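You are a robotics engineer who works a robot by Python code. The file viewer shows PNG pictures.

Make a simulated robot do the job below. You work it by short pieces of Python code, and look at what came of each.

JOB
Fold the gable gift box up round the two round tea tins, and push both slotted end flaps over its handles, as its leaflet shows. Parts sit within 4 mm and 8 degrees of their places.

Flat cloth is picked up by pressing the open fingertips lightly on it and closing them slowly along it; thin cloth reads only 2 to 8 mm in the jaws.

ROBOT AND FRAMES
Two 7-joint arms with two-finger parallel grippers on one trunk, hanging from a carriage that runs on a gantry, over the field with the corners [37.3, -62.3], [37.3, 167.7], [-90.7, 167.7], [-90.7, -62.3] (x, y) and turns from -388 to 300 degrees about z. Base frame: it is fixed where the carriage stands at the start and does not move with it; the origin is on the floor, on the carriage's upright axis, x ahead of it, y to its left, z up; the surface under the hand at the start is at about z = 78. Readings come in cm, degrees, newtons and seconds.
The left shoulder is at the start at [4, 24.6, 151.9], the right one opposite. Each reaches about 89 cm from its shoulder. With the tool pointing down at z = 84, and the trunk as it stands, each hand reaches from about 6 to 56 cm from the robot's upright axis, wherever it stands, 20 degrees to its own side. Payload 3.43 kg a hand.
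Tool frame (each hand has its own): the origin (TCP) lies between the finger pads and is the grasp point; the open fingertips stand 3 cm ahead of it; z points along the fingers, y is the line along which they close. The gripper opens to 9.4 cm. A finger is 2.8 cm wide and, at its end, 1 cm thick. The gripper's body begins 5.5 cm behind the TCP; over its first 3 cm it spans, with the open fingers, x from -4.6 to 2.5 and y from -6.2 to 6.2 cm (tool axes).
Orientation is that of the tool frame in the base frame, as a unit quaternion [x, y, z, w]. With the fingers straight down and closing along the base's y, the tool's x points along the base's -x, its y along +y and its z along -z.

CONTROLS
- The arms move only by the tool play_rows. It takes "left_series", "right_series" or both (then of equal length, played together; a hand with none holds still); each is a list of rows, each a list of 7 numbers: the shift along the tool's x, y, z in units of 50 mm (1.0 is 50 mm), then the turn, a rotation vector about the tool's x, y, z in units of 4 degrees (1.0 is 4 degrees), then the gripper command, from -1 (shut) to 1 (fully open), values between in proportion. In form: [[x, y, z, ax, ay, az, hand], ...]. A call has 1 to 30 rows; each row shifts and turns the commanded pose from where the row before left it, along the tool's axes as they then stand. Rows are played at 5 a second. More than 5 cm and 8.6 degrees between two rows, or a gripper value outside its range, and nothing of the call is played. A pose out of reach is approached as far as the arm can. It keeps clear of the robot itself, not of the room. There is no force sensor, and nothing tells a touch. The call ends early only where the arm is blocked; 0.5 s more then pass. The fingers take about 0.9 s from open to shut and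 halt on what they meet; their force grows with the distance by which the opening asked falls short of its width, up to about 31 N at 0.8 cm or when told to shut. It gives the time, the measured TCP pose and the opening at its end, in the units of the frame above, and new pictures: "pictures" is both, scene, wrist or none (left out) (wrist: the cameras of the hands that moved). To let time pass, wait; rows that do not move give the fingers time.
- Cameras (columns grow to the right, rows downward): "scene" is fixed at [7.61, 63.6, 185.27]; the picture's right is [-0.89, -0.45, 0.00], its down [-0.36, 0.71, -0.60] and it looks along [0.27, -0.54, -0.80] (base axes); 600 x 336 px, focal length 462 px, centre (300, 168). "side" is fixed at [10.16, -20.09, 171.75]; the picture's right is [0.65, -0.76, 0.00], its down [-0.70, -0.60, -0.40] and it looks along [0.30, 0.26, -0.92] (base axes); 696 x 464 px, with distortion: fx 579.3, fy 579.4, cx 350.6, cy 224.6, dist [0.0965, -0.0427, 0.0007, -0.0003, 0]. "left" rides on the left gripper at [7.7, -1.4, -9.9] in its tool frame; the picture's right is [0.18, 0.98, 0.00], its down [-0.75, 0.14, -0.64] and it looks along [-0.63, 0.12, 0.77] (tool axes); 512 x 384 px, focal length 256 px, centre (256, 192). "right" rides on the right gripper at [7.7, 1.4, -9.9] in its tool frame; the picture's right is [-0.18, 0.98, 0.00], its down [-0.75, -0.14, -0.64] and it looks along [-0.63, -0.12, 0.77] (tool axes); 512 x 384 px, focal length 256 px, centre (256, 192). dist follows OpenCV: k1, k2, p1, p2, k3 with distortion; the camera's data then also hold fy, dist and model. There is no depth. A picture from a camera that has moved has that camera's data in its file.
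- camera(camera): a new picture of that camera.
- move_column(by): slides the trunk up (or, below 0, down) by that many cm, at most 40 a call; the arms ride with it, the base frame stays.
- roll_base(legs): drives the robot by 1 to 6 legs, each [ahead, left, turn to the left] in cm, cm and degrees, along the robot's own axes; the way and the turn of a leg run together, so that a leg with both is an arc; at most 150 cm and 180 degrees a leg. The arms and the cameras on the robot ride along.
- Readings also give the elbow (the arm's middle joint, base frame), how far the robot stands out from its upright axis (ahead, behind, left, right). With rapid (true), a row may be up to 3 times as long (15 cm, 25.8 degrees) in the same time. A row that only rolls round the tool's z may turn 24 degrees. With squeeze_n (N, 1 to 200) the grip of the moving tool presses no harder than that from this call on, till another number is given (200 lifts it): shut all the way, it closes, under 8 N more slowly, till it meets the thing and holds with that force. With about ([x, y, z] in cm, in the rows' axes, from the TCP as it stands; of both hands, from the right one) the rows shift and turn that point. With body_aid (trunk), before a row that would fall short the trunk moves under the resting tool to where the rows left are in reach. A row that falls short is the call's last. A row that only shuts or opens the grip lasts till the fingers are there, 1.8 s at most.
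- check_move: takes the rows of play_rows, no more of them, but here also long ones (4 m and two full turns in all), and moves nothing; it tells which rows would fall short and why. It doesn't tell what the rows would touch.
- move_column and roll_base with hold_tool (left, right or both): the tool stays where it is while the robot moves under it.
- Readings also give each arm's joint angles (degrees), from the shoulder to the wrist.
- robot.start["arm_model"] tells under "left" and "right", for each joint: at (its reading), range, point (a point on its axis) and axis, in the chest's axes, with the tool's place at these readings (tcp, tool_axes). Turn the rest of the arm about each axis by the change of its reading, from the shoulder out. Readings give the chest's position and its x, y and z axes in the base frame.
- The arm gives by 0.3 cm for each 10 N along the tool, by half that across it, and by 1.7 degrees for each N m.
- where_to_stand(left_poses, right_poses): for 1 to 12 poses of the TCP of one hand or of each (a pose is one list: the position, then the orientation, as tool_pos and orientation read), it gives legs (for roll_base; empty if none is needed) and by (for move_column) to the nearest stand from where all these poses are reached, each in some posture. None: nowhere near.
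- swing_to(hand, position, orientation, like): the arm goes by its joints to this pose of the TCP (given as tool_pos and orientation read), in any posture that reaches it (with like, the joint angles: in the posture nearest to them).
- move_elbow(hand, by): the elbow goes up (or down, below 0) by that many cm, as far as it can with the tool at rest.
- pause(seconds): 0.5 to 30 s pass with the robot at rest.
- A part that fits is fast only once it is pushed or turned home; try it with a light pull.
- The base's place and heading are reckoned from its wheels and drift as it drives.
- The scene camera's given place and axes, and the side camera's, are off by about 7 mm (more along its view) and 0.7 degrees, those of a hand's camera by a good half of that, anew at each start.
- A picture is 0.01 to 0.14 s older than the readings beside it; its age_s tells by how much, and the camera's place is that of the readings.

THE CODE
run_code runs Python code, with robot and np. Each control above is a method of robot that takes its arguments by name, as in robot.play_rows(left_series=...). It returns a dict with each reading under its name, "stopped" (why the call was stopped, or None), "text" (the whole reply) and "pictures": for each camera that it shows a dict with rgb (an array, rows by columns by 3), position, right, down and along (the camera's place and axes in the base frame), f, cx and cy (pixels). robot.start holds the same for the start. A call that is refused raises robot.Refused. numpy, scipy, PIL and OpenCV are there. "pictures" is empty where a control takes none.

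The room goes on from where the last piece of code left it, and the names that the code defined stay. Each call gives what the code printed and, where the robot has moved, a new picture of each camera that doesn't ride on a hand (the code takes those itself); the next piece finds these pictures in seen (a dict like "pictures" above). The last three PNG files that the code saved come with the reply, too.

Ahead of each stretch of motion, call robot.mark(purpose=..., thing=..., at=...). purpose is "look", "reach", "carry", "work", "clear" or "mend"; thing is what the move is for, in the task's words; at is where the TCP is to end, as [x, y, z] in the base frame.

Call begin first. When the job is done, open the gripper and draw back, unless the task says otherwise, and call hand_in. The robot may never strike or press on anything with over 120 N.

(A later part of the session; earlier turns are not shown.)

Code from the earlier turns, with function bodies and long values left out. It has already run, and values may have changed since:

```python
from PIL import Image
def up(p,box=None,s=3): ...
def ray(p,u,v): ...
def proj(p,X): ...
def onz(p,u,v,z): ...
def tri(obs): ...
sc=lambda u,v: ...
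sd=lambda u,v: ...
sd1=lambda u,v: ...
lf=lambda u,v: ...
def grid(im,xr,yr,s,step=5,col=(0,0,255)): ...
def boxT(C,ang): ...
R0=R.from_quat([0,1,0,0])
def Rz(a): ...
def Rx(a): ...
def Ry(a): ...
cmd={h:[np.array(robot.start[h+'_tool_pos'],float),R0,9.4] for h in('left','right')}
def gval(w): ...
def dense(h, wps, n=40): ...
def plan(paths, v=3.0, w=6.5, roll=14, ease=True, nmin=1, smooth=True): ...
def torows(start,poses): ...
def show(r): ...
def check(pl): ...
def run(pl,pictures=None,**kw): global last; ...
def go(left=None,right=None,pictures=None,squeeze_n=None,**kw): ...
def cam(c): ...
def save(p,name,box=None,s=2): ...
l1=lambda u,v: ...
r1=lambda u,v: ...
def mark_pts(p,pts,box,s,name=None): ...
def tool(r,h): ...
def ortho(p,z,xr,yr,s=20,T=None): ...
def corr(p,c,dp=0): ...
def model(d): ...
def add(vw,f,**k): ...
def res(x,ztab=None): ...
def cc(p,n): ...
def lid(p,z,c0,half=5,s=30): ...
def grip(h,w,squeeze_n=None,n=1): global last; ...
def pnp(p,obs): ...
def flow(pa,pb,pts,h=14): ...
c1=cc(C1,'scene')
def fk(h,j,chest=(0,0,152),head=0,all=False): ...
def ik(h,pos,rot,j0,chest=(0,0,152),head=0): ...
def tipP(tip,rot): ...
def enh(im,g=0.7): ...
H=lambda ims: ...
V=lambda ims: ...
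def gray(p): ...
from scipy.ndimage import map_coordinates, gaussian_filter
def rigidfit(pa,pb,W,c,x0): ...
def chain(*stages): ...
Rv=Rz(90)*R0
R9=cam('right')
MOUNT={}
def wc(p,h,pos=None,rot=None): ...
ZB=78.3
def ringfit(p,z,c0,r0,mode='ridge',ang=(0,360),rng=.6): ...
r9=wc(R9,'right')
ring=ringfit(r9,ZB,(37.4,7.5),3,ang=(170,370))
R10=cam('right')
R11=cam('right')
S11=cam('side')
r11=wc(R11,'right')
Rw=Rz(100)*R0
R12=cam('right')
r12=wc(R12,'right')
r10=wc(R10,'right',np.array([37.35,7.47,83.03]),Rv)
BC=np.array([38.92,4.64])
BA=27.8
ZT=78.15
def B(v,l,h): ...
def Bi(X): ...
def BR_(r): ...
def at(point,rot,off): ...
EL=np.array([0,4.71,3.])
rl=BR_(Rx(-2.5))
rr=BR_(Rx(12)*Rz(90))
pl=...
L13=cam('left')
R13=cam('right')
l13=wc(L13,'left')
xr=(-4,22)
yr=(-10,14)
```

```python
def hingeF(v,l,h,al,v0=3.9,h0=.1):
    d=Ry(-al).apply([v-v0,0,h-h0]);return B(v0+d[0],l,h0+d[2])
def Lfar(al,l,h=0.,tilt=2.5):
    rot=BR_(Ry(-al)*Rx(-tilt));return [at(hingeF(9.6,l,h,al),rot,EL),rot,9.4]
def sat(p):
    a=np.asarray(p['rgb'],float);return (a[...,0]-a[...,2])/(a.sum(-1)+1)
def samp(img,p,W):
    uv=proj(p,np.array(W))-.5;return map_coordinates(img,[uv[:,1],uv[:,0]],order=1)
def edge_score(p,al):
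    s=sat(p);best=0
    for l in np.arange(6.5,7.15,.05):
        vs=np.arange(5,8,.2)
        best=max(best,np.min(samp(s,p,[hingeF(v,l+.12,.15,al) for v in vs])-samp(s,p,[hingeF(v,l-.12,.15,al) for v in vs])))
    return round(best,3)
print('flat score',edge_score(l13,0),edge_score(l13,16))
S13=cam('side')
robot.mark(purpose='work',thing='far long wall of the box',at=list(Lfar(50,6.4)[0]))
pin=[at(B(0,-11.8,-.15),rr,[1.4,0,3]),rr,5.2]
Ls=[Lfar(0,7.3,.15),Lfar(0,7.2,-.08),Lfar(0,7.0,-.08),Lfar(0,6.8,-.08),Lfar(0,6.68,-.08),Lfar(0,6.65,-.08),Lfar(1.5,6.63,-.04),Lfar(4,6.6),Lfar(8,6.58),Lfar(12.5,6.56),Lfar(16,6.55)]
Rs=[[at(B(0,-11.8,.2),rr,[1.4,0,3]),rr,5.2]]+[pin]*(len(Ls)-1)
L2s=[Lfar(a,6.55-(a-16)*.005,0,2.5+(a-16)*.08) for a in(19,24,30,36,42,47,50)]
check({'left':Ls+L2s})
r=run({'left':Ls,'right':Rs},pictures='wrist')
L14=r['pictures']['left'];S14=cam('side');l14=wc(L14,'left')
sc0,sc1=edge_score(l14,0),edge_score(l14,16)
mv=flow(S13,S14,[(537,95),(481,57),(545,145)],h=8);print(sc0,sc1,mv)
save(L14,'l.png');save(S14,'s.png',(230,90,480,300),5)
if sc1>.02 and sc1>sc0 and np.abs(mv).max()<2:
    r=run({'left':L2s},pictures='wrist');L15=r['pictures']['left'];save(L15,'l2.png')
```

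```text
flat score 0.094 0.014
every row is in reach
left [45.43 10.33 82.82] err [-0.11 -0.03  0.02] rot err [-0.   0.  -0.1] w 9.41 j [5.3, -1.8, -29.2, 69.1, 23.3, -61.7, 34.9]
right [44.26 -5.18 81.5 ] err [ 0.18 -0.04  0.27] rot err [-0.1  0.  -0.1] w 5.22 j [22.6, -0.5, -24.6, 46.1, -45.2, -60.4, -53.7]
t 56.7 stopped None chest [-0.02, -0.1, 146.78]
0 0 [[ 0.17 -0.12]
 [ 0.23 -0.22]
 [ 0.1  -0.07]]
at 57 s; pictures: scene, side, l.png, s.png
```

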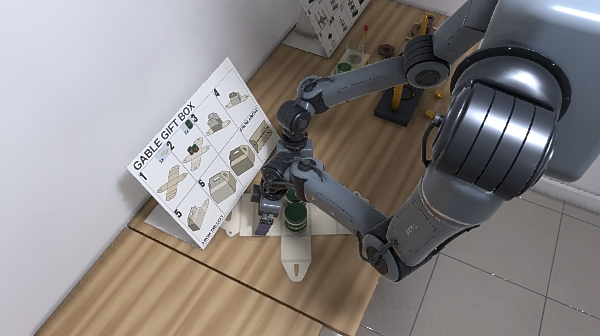

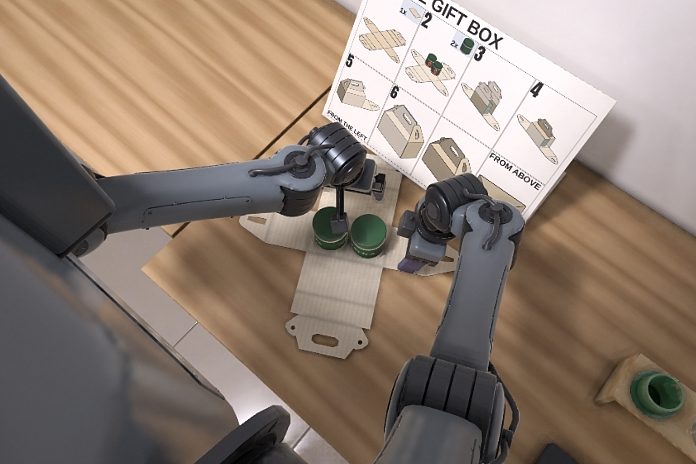

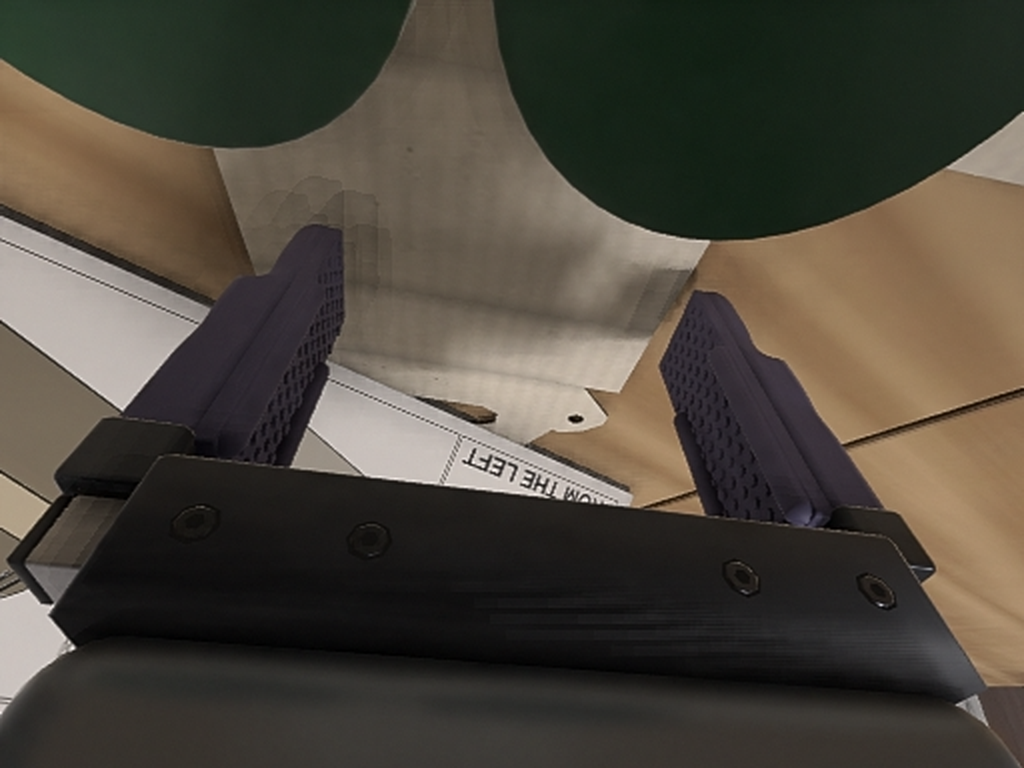

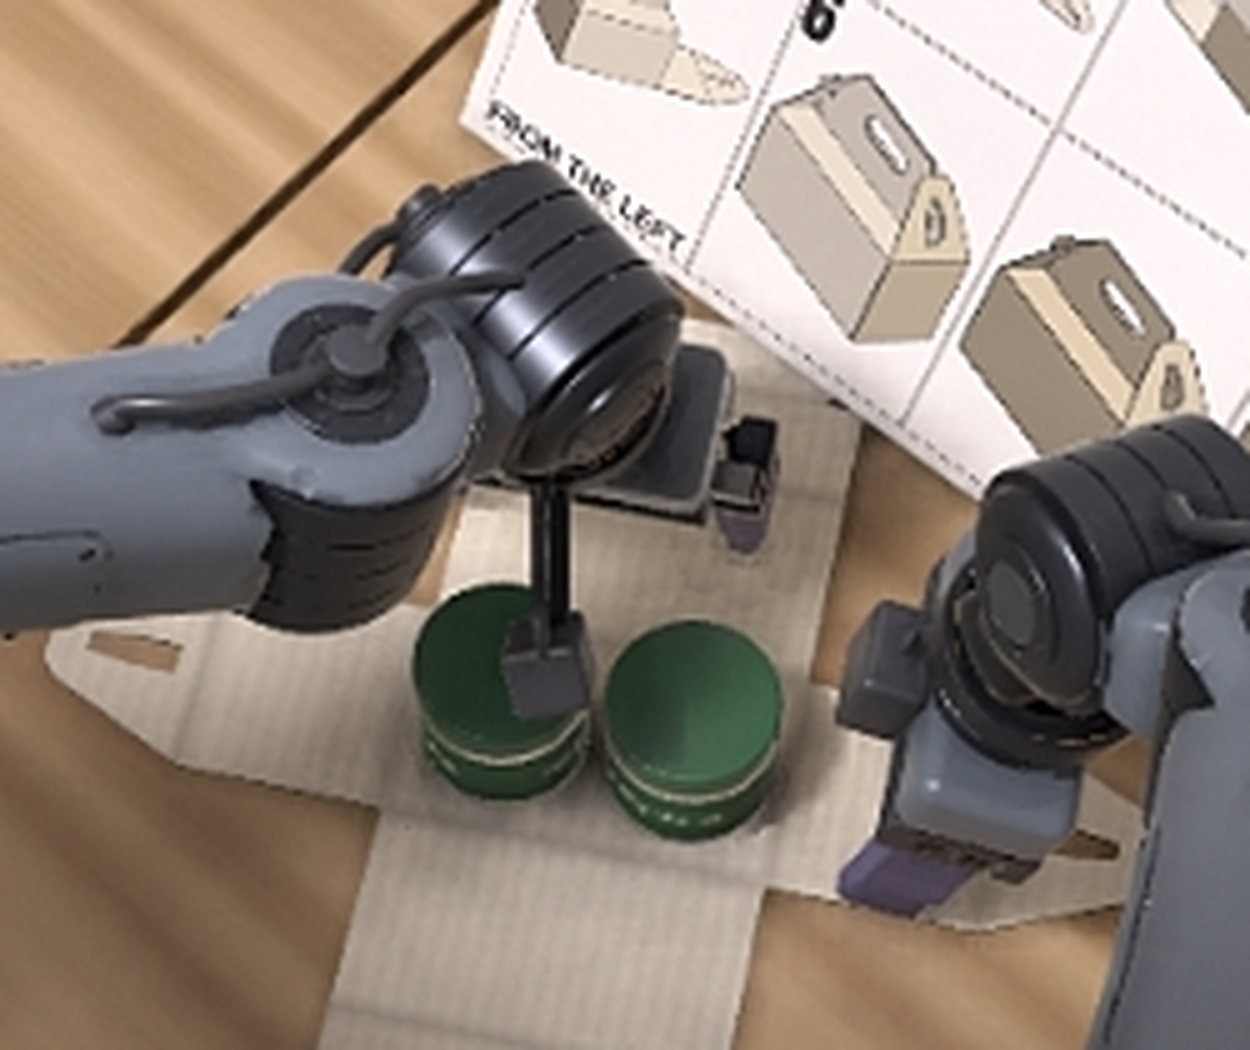

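```python
xr=(-2,24);yr=(-10,14)
Image.fromarray(H([grid(ortho(q,ZB,xr,yr,34,boxT(BC,BA)),xr,yr,34,step=1) for q in(l13,l14)])).save('o.png')
s13,s14=cc(S13,'side'),cc(S14,'side')
Wb=boxT(BC,BA)(np.array([[v,l,78.3] for v in np.arange(-21.5,-5,.12) for l in np.arange(-7.5,7.8,.12)]))
print(rigidfit(s13,s14,Wb,B(10,0,0),[0.01,0.01,0.01]))
save(L13,'l.png',(300,120,440,280),8)
```

```text
[ 0.04 -0.    0.01  1.07]
at 57 s; pictures: o.png, l.png
```

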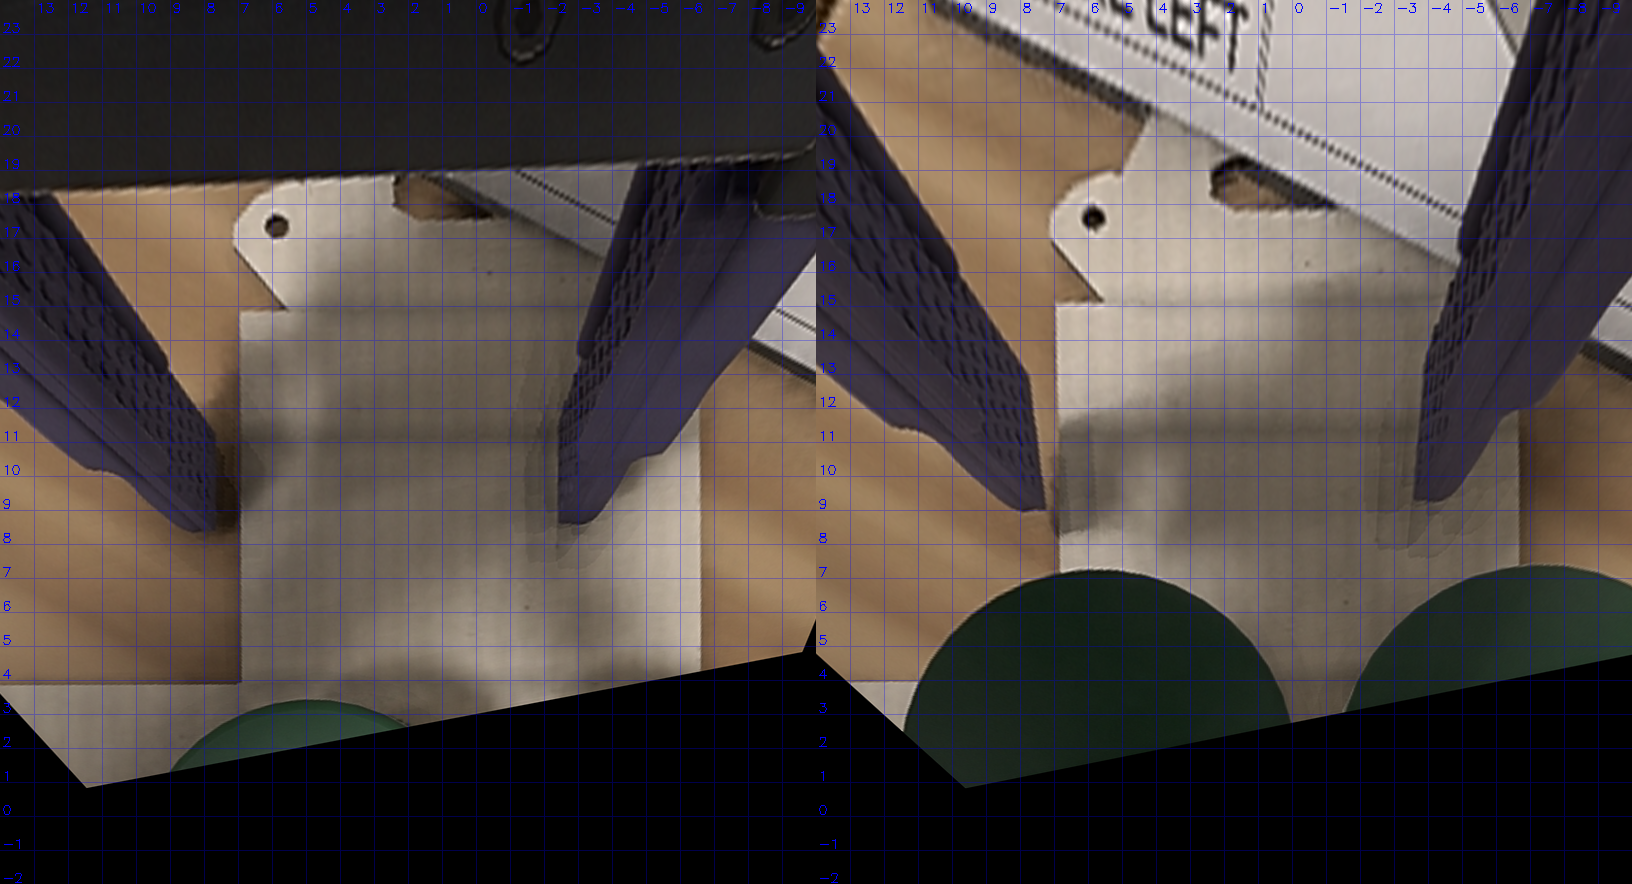

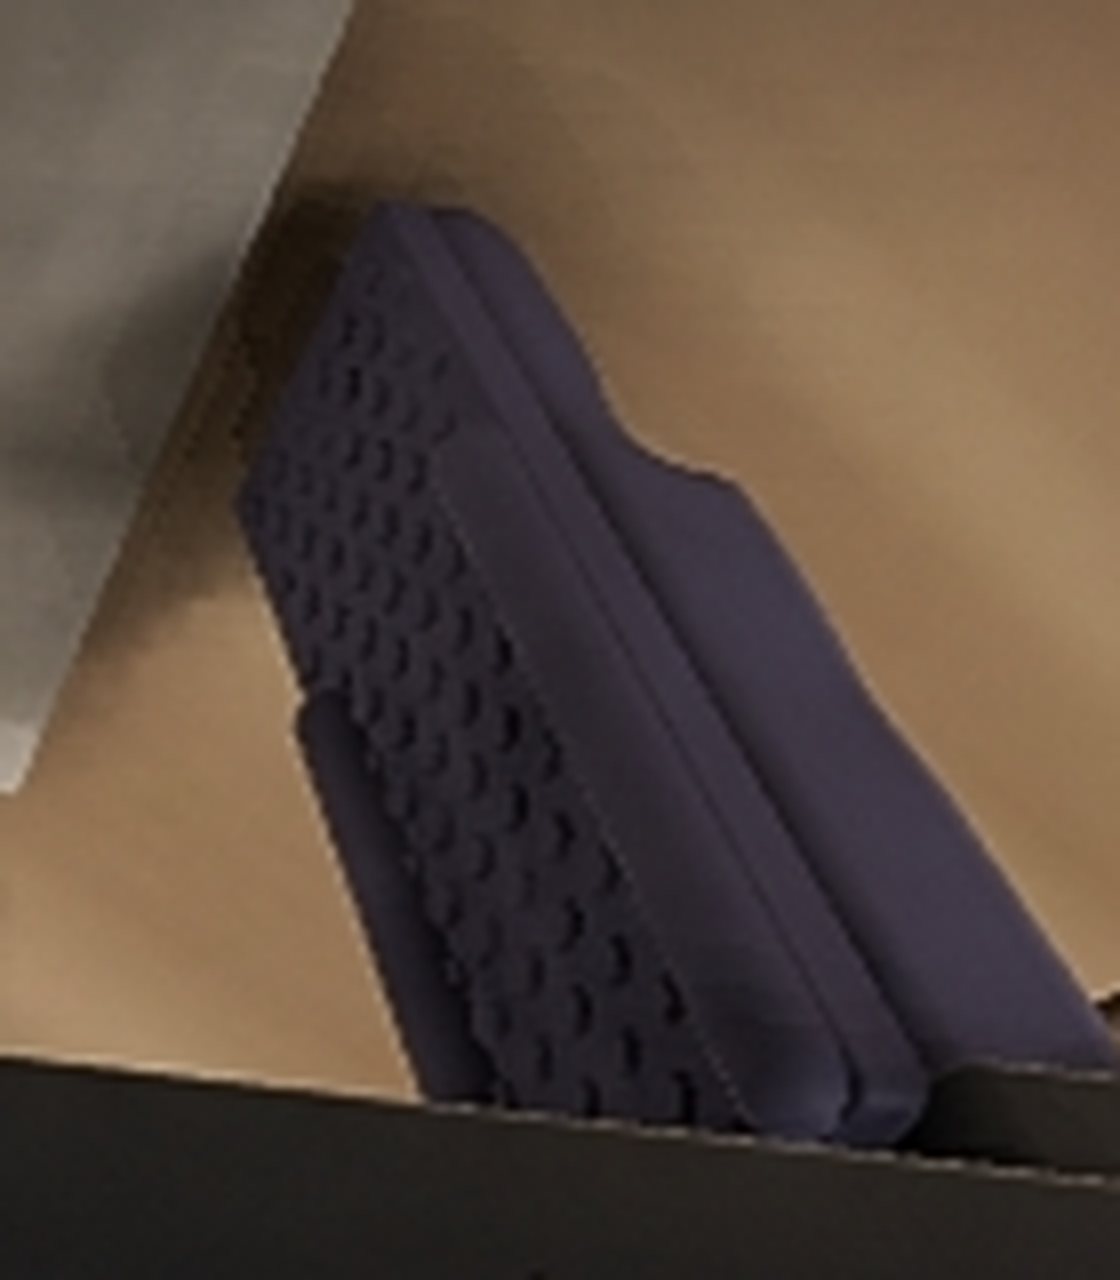

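```python
robot.mark(purpose='mend',thing='far long wall of the box',at=list(Lfar(0,6.4,-.15)[0]))
Ls=[Lfar(13,6.8),Lfar(8,7.05),Lfar(3,7.15),Lfar(0,7.15,.05),Lfar(0,7.1,-.15),Lfar(0,6.85,-.15),Lfar(0,6.6,-.15),Lfar(0,6.4,-.15)]
r=run({'left':Ls},pictures='wrist');L16=r['pictures']['left'];S16=cam('side');st16=r
print(rigidfit(s14,cc(S16,'side'),Wb,B(10,0,0),[0.01,0.01,0.01]))
save(L16,'l.png',(280,90,420,250),7)
l16=wc(L16,'left');xr=(-2,24);yr=(-10,14)
Image.fromarray(H([grid(ortho(q,ZB,xr,yr,34,boxT(BC,BA)),xr,yr,34,step=1) for q in(l13,l16)])).save('o.png')
```

```text
left [46.51 11.09 81.17] err [-0.05  0.36 -0.03] rot err [0.5 0.5 0.1] w 9.41 j [12.3, -8.0, -12.1, 57.4, 10.1, -69.7, 31.9]
right [44.27 -5.17 81.5 ] err [ 0.19 -0.03  0.27] rot err [-0.3 -0.   0. ] w 5.22 j [22.6, -0.5, -24.6, 46.2, -45.2, -60.5, -53.7]
t 58.5 stopped None chest [-0.04, -0.05, 146.78]
[0.01 0.   0.01 0.98]
at 59 s; pictures: scene, side, l.png, o.png
```

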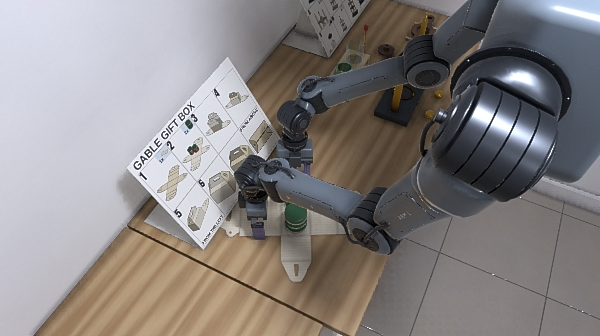

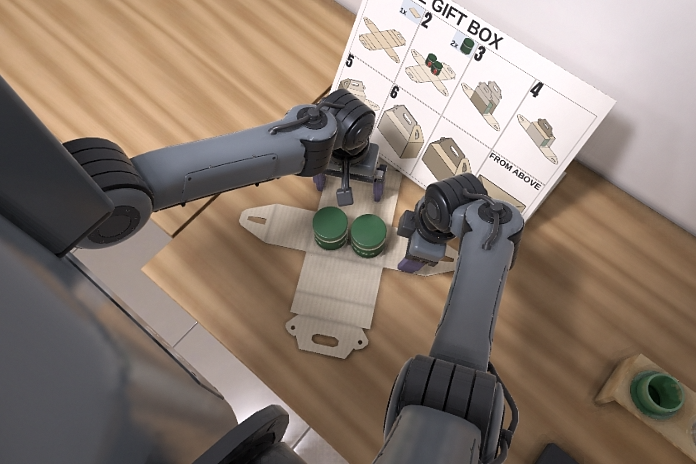

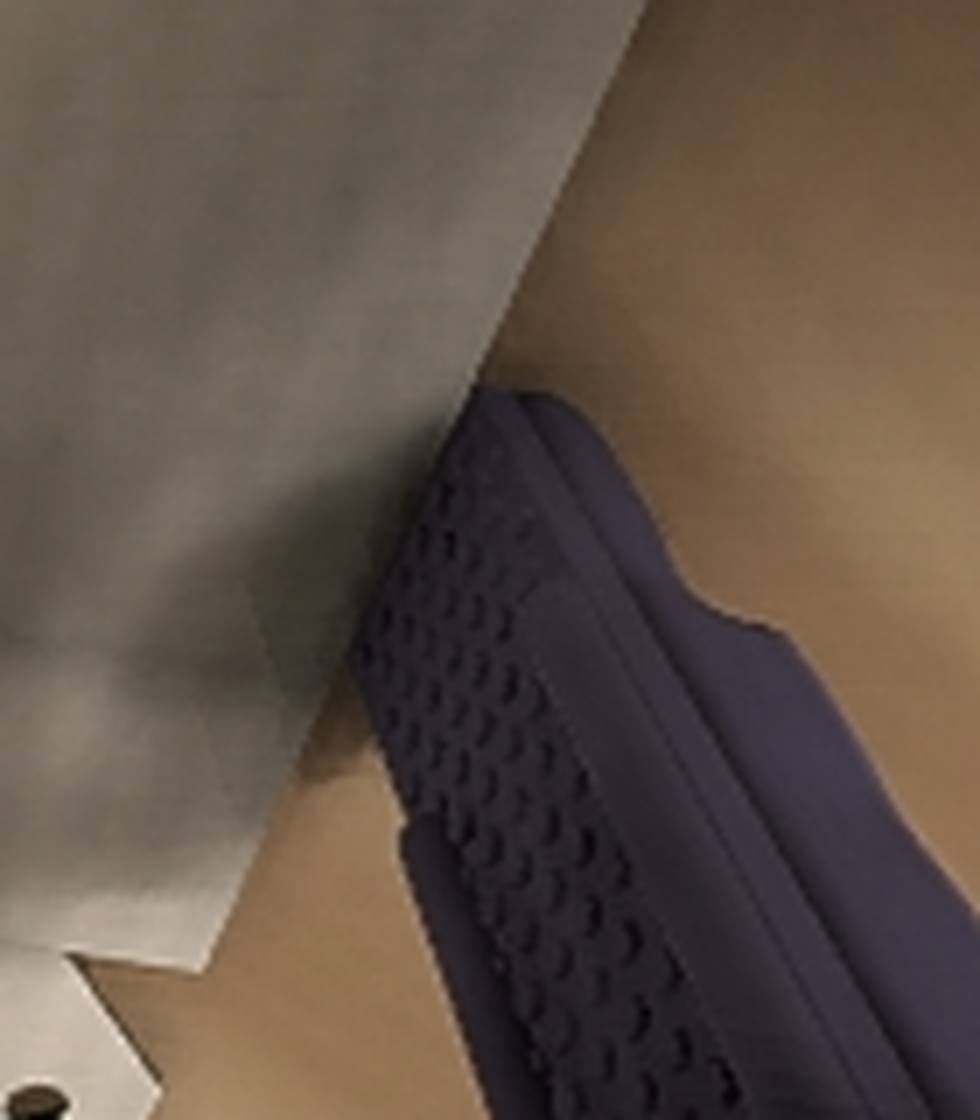

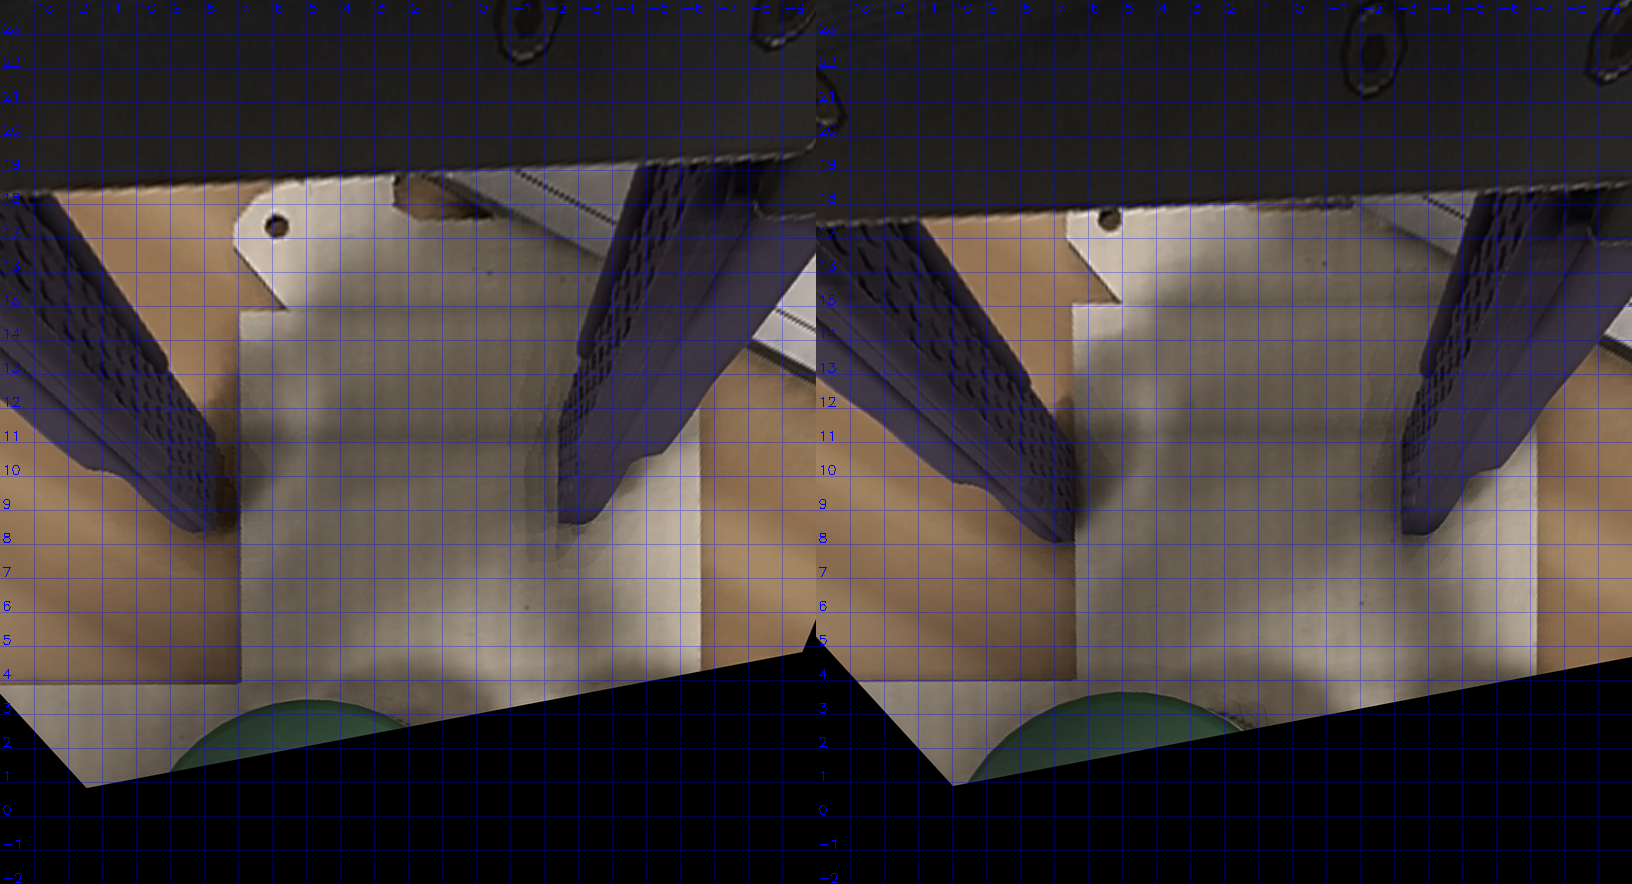

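```python
def edges(p,row):
    s=gaussian_filter(sat(p),.7)[row];g=np.gradient(s)
    def sub(i): return i+.5*(g[i-1]-g[i+1])/(g[i-1]-2*g[i]+g[i+1])
    return round(sub(60+np.argmin(g[60:150])),1),round(sub(320+np.argmax(g[320:400])),1)
print([edges(L16,k) for k in(110,125,135)])
robot.mark(purpose='work',thing='far long wall of the box',at=list(Lfar(8,6.4)[0]))
r=run({'left':[Lfar(1,6.4,-.15),Lfar(3,6.4,-.15),Lfar(5.5,6.4,-.15),Lfar(8,6.4,-.15)]},pictures='wrist');L17=r['pictures']['left'];S17=cam('side')
print([edges(L17,k) for k in(110,125,135)]);print(flow(S16,S17,[(537,95),(481,57),(545,145)],h=8))
Image.fromarray(H([np.array(up(q,(60,0,440,260),2.4)) for q in(L16,L17)])).save('l.png')
```

```text
[(np.float64(93.3), np.float64(362.9)), (np.float64(96.7), np.float64(356.0)), (np.float64(99.0), np.float64(351.6))]
left [46.23 10.4  82.02] err [ 0.08 -0.11  0.05] rot err [-0.1  0.1 -0. ] w 9.41 j [8.2, -5.4, -20.2, 63.9, 15.7, -65.5, 33.4]
right [44.15 -5.09 81.52] err [0.07 0.05 0.29] rot err [-0.3 -0.   0. ] w 5.22 j [22.6, -0.5, -24.6, 46.2, -45.1, -60.4, -53.7]
t 59.9 stopped None chest [-0.0, -0.1, 146.78]
[(np.float64(109.4), np.float64(368.0)), (np.float64(113.4), np.float64(359.8)), (np.float64(116.3), np.float64(354.3))]
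[[ 0.67  0.01]
 [ 0.69 -0.05]
 [ 0.58 -0.01]]
at 60 s; pictures: scene, side, l.png
```

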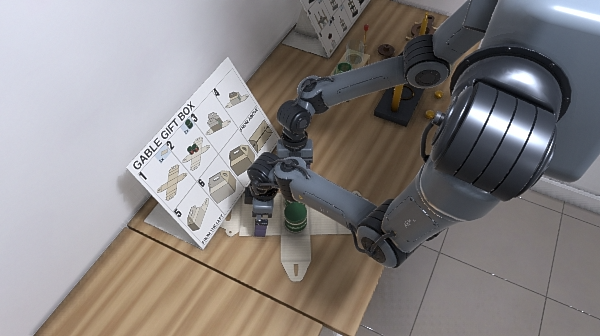

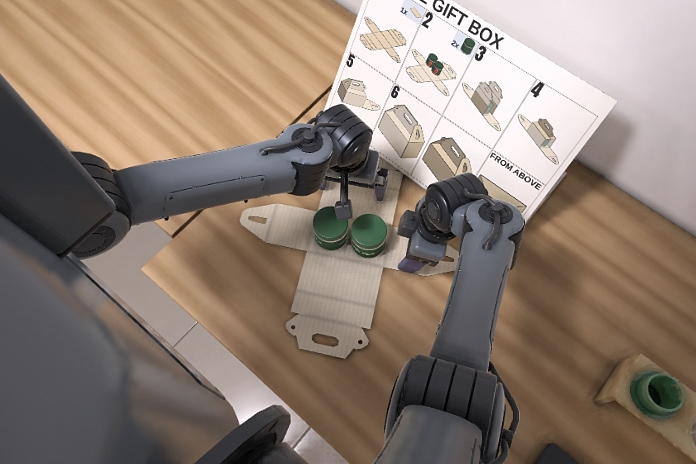

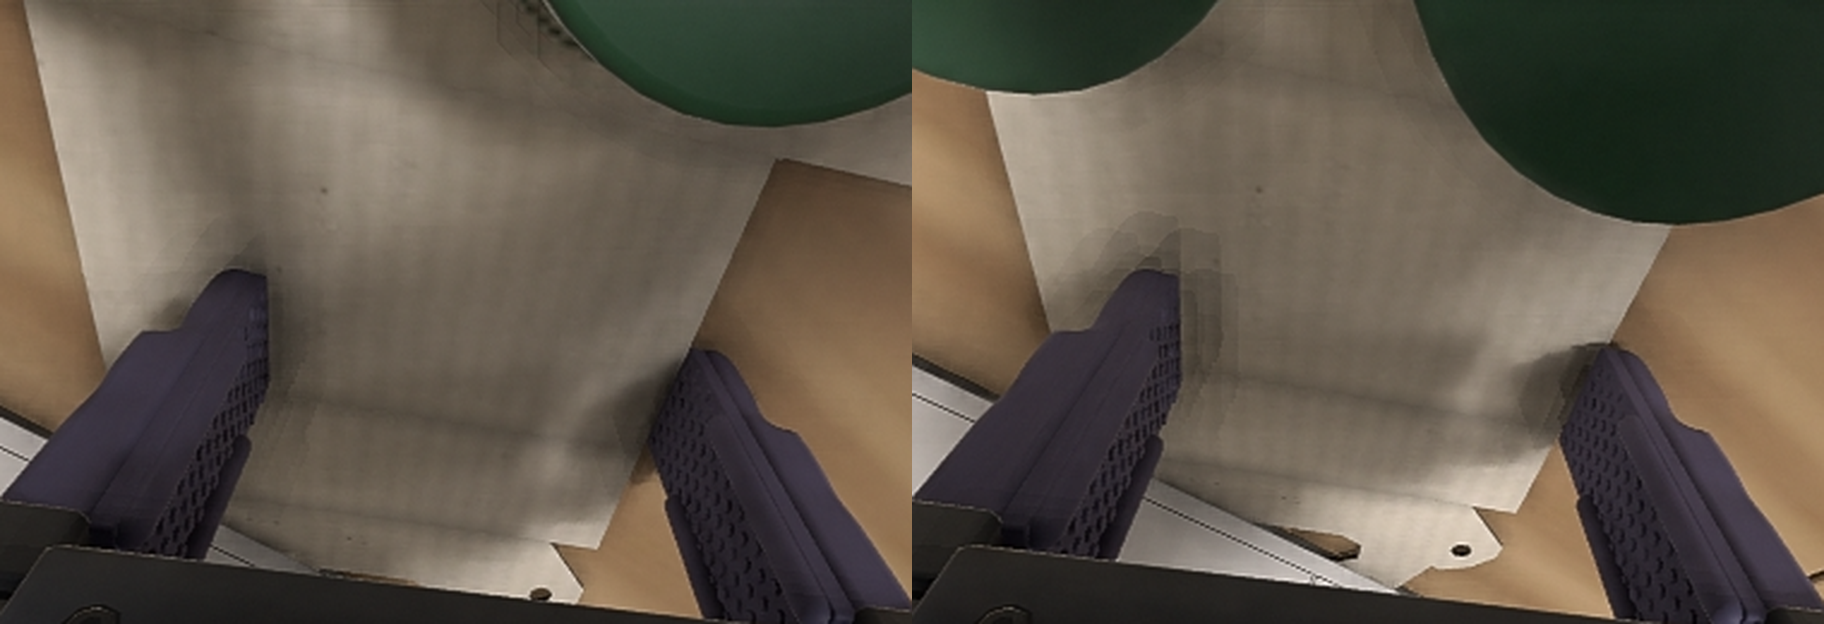

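```python
def Rn(v,h,tilt=2.5,l=0.,w=9.4):
    rot=BR_(Ry(-tilt)*Rz(90));return [at(B(v,l,h),rot,[0,w/2+.16,3]),rot,w]
print(Bi(Rn(-21,.5)[0]),Rz(-BA).apply(Rn(-21,.5)[1].apply([0,1,0])))
robot.mark(purpose='reach',thing='near long wall of the box',at=list(Rn(-20.7,.5)[0]))
pl=plan({'right':[(cmd['right'][0]+[0,0,2.5],None),(B(-9,-8,7),BR_(Rx(6)*Rz(90)),8),Rn(-21,2.5),Rn(-20.8,.5)],
 'left':[(cmd['left'][0]+[0,0,1.5],None),(B(9,7,9),BR_(Ry(-8)*Rx(-4))),(B(8,14,10),BR_(Ry(-8)*Rx(-6))),(B(8,17,10),BR_(Ry(-8)*Rx(-6)))]},v=2.8)
check(pl);run(pl)
R18=cam('right');r18=wc(R18,'right');xr=(-24,-2);yr=(-9,10)
Image.fromarray(grid(ortho(r18,ZB,xr,yr,45,boxT(BC,BA)),xr,yr,45,step=1)).save('o.png');save(R18,'r.png')
```

```text
[-16.28   0.     3.71] [-1.    0.   -0.04]
every row is in reach
left [38.16 23.41 88.27] err [0.09 0.   0.12] rot err [0.1 0.3 0.3] w 9.41 j [-13.1, -3.0, 0.3, 98.1, 5.2, -75.3, 21.2]
right [24.72 -2.93 81.73] err [ 0.02 -0.07 -0.13] rot err [ 0.1 -0.1 -0.1] w 9.42 j [2.7, 16.5, -56.4, 86.6, -29.7, -69.3, -31.9]
t 62.7 stopped None chest [-0.02, -0.08, 146.78]
at 63 s; pictures: scene, side, o.png, r.png
```

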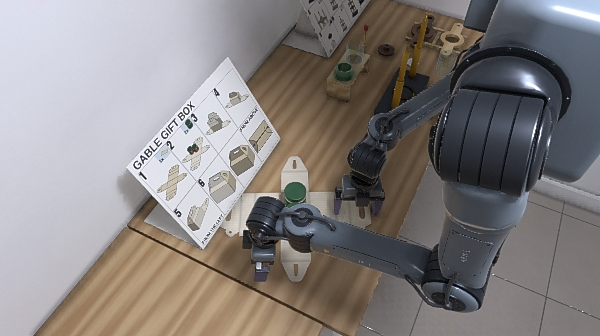

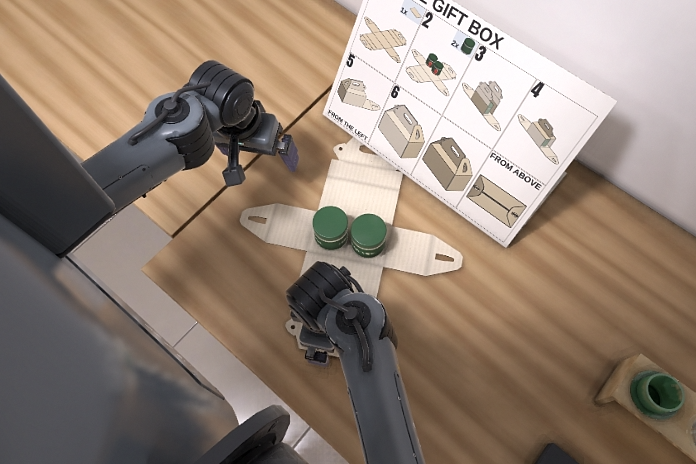

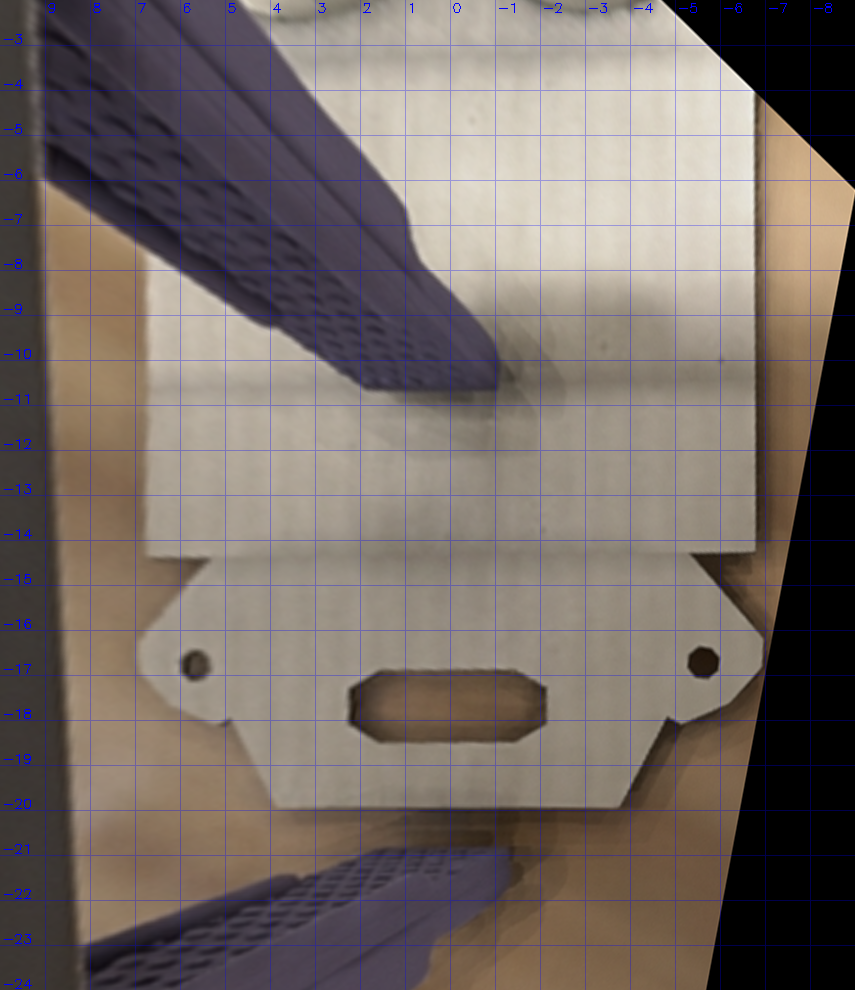

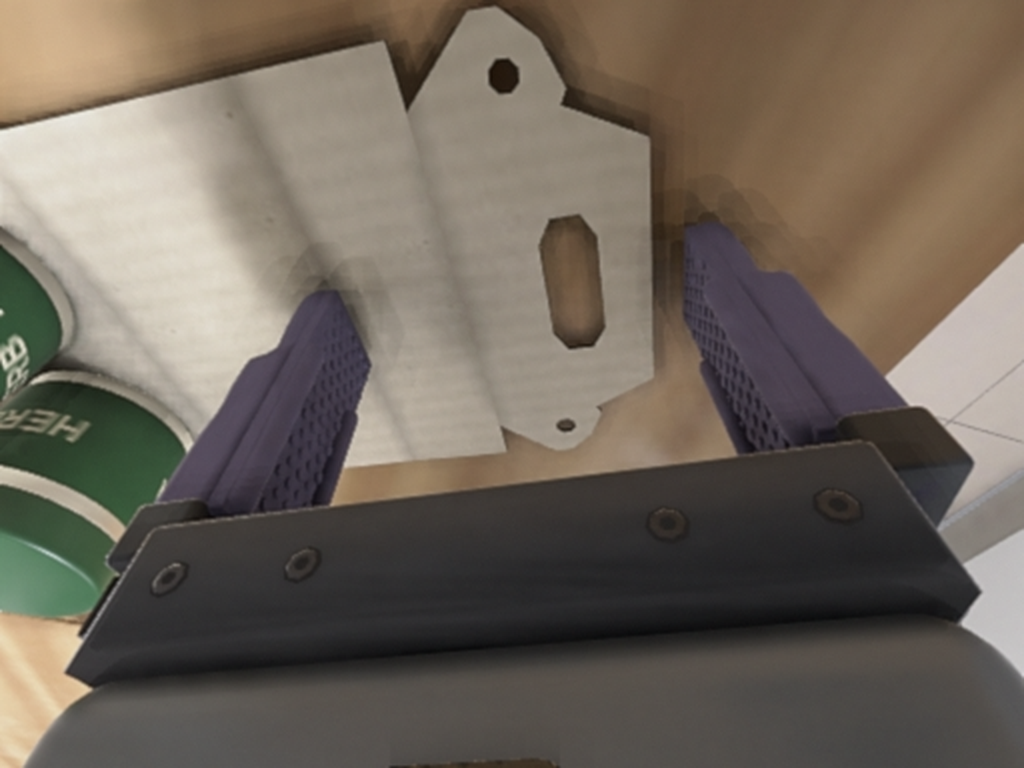

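```python
def Rarc(al,rad,tilt,h0=-.0): 
    a=np.radians(al);return Rn(-3.4-rad*np.cos(a),h0+rad*np.sin(a),tilt)
Rs=[Rn(-20.5,.1),Rn(-20.25,-.12),Rn(-19.95,-.12),Rn(-19.72,-.12),Rn(-19.65,-.1)]+[Rarc(a,16.25-.5*min(a,30)/30,2.5+max(0,a-10)*.3,-.1) for a in(.7,2,4.5,8,13,19,25,31,36,40)]
check({'right':Rs})
robot.mark(purpose='work',thing='near long wall of the box',at=list(Rs[-1][0]))
r=run({'right':Rs},pictures='wrist');R19=r['pictures']['right'];save(R19,'r.png')
C19=cam('scene');save(C19,'c.png',(220,130,400,290),6)
```

```text
every row is in reach
left [38.16 23.43 88.24] err [0.09 0.02 0.09] rot err [0.2 0.2 0.1] w 9.41 j [-13.1, -3.0, 0.3, 98.1, 5.3, -75.3, 21.3]
right [28.99 -0.56 91.99] err [ 0.07  0.07 -0.09] rot err [0.1 0.2 0. ] w 9.42 j [0.9, 15.7, -49.1, 102.9, -36.3, -78.8, -30.3]
t 66.2 stopped None chest [-0.02, -0.08, 146.78]
at 66 s; pictures: scene, side, r.png, c.png
```

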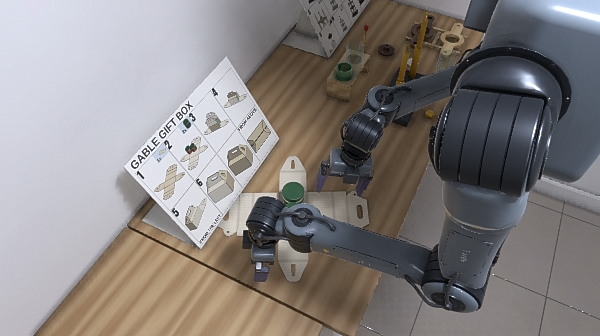

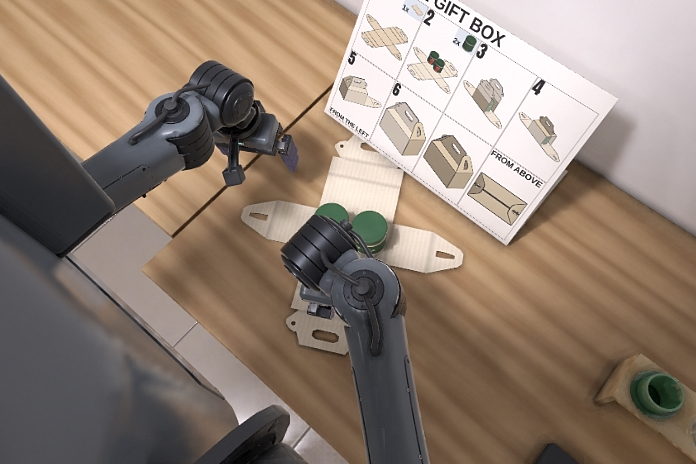

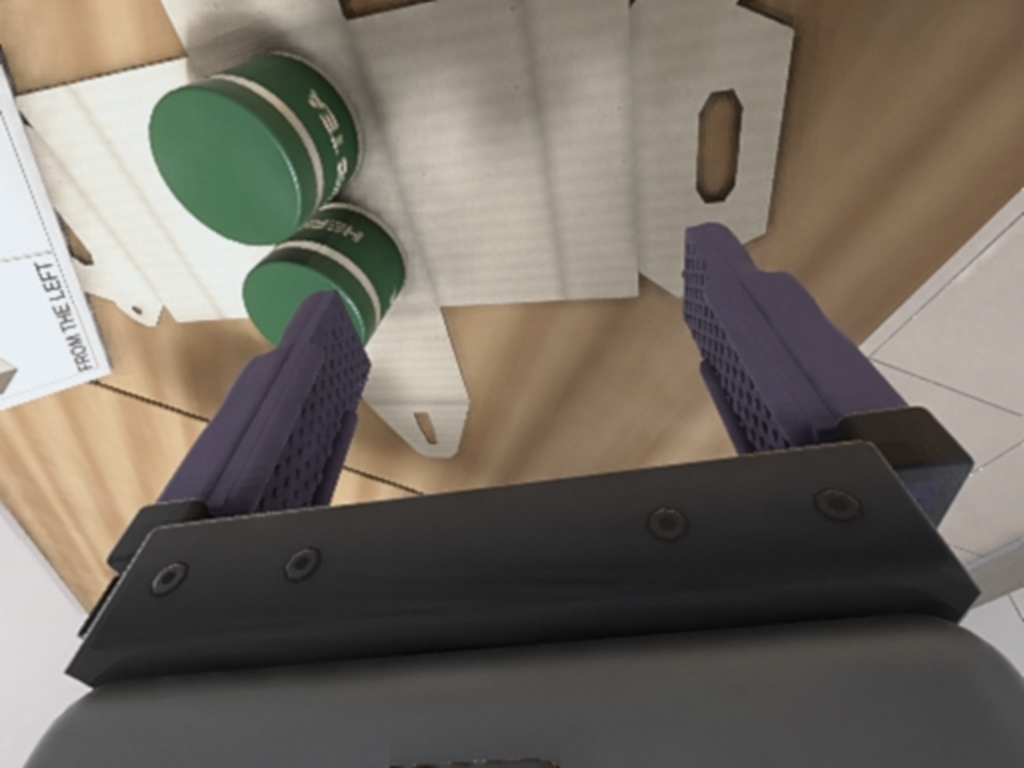

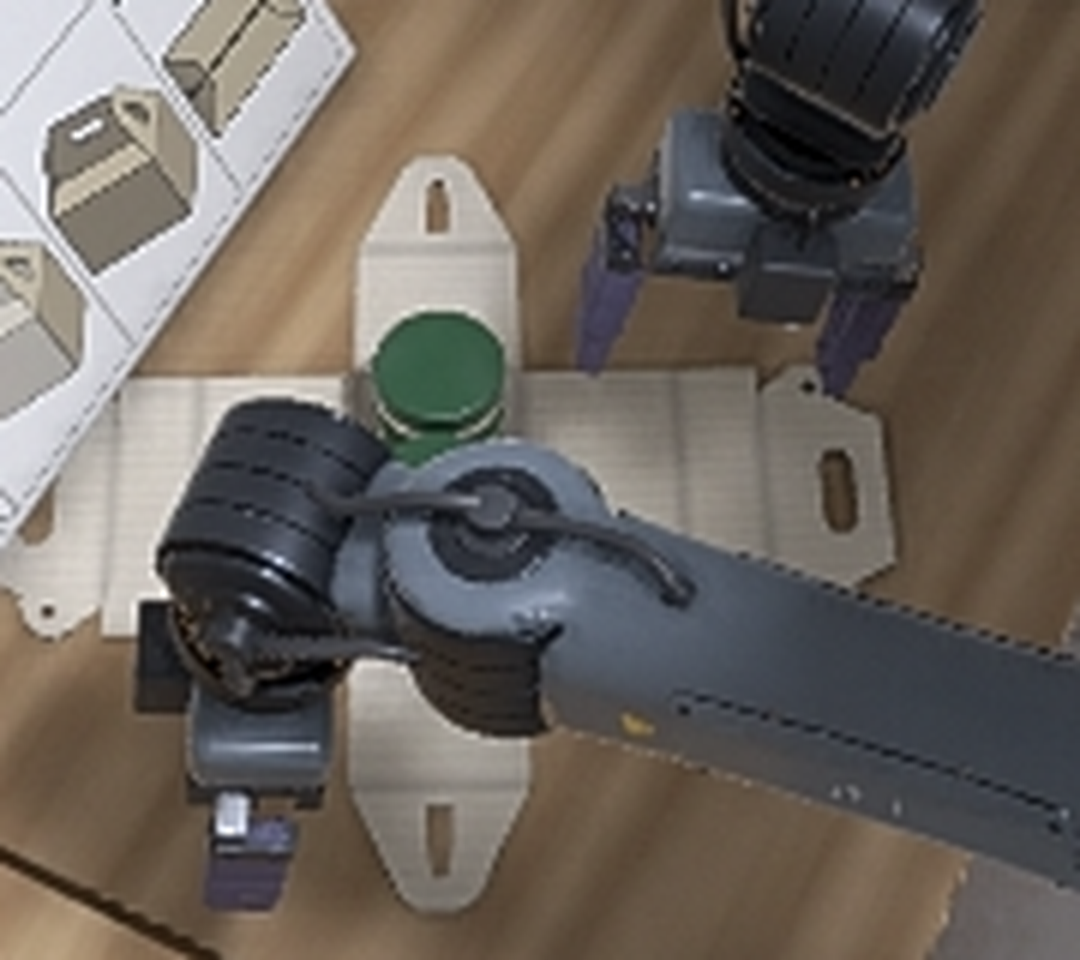

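```python
S19=seen['side'];s19=cc(S19,'side');s17=cc(S17,'side')
Wf=boxT(BC,BA)(np.array([[v,l,78.3] for v in np.arange(-2.5,4.5,.12) for l in list(np.arange(14,21,.12))]+[[v,l,78.3] for v in np.arange(12,19,.12) for l in np.arange(4.5,8,.12)]))
Wl2=np.array([B(0,0,0)*0+np.array([55.2,24.6,78.5])+np.array([-.005,-1,0])*a+np.array([.5,0,.866])*b for a in np.arange(18,41,.15) for b in np.arange(14,27,.15)])
print('leaflet',rigidfit(s17,s19,Wl2,B(0,0,0),[.6,.3,0.01]))
r19=wc(R19,'right');xr=(-24,22);yr=(-9,22)
Image.fromarray(H([grid(ortho(q,ZB,xr,yr,24,boxT(BC,BA)),xr,yr,24,step=2) for q in(r19,s19)])).save('o.png')
```

```text
leaflet [ 0.52  0.26 -0.31  1.  ]
at 66 s; pictures: o.png
```

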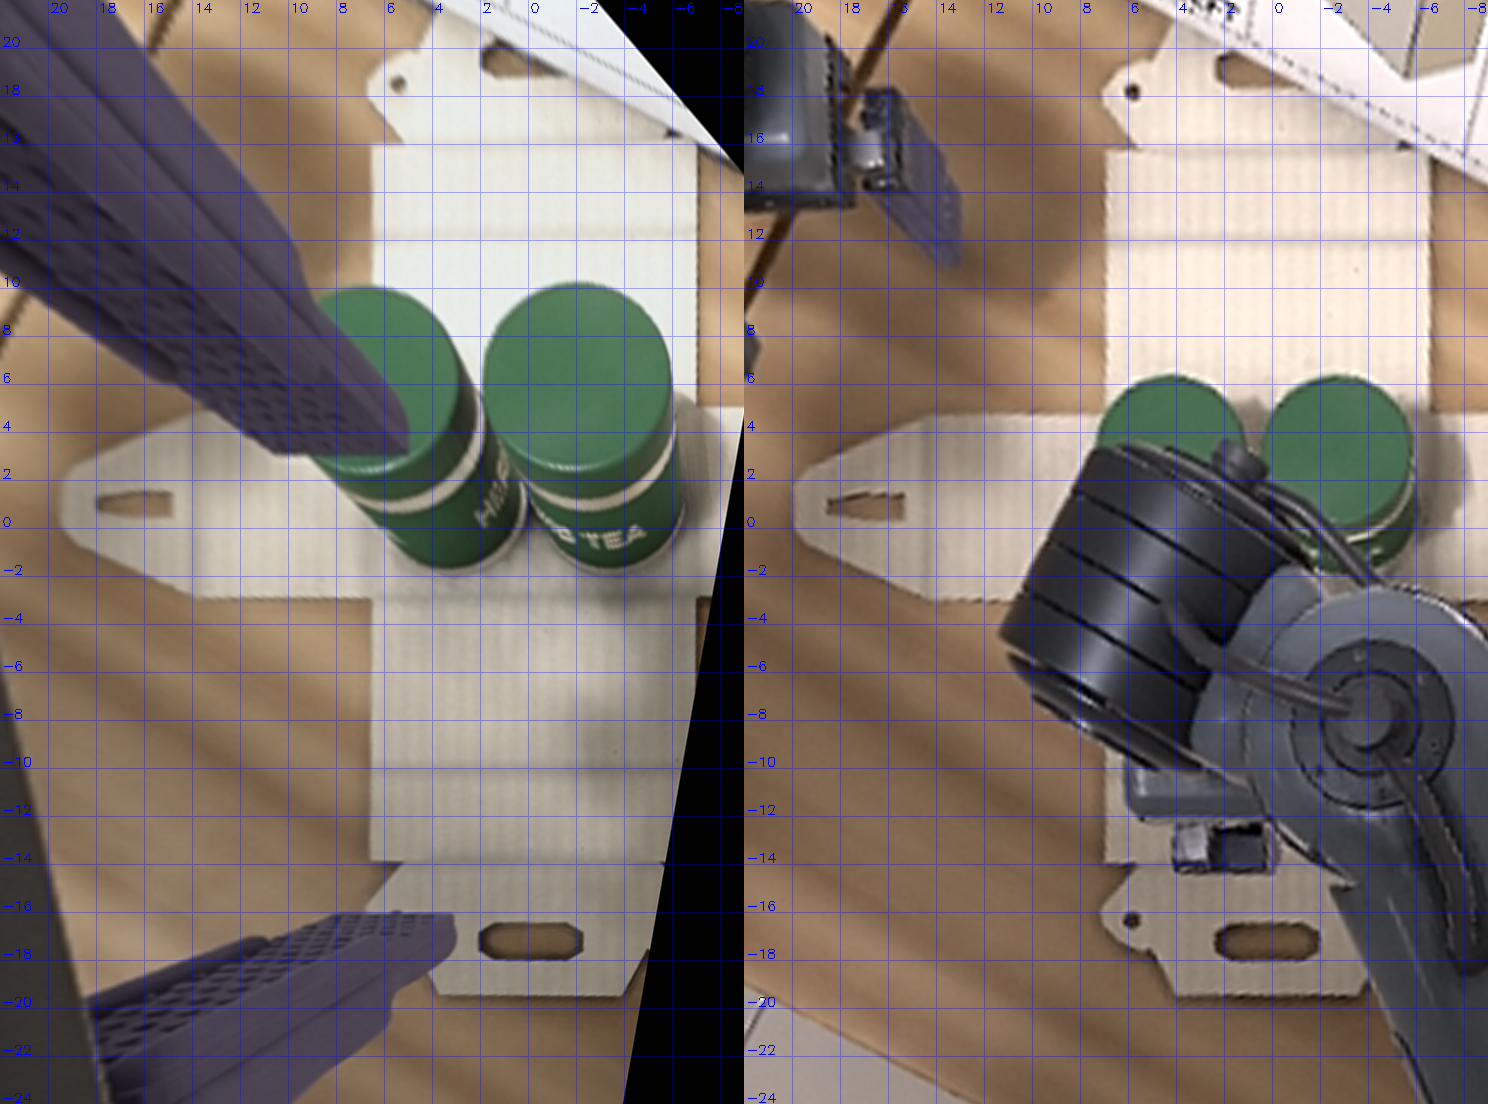

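```python
C19=seen['scene'];c19=cc(C19,'scene')
xr=(45,85);yr=(-25,32)
Image.fromarray(H([grid(ortho(q,78.3,xr,yr,16),xr,yr,16,step=2) for q in(s19,c19)])).save('o.png')
Image.fromarray(H([np.array(up(C19,(110,45,300,260),4)),np.array(up(S19,(480,60,640,260),4))])).save('c.png')
```

```text
at 66 s; pictures: o.png, c.png
```

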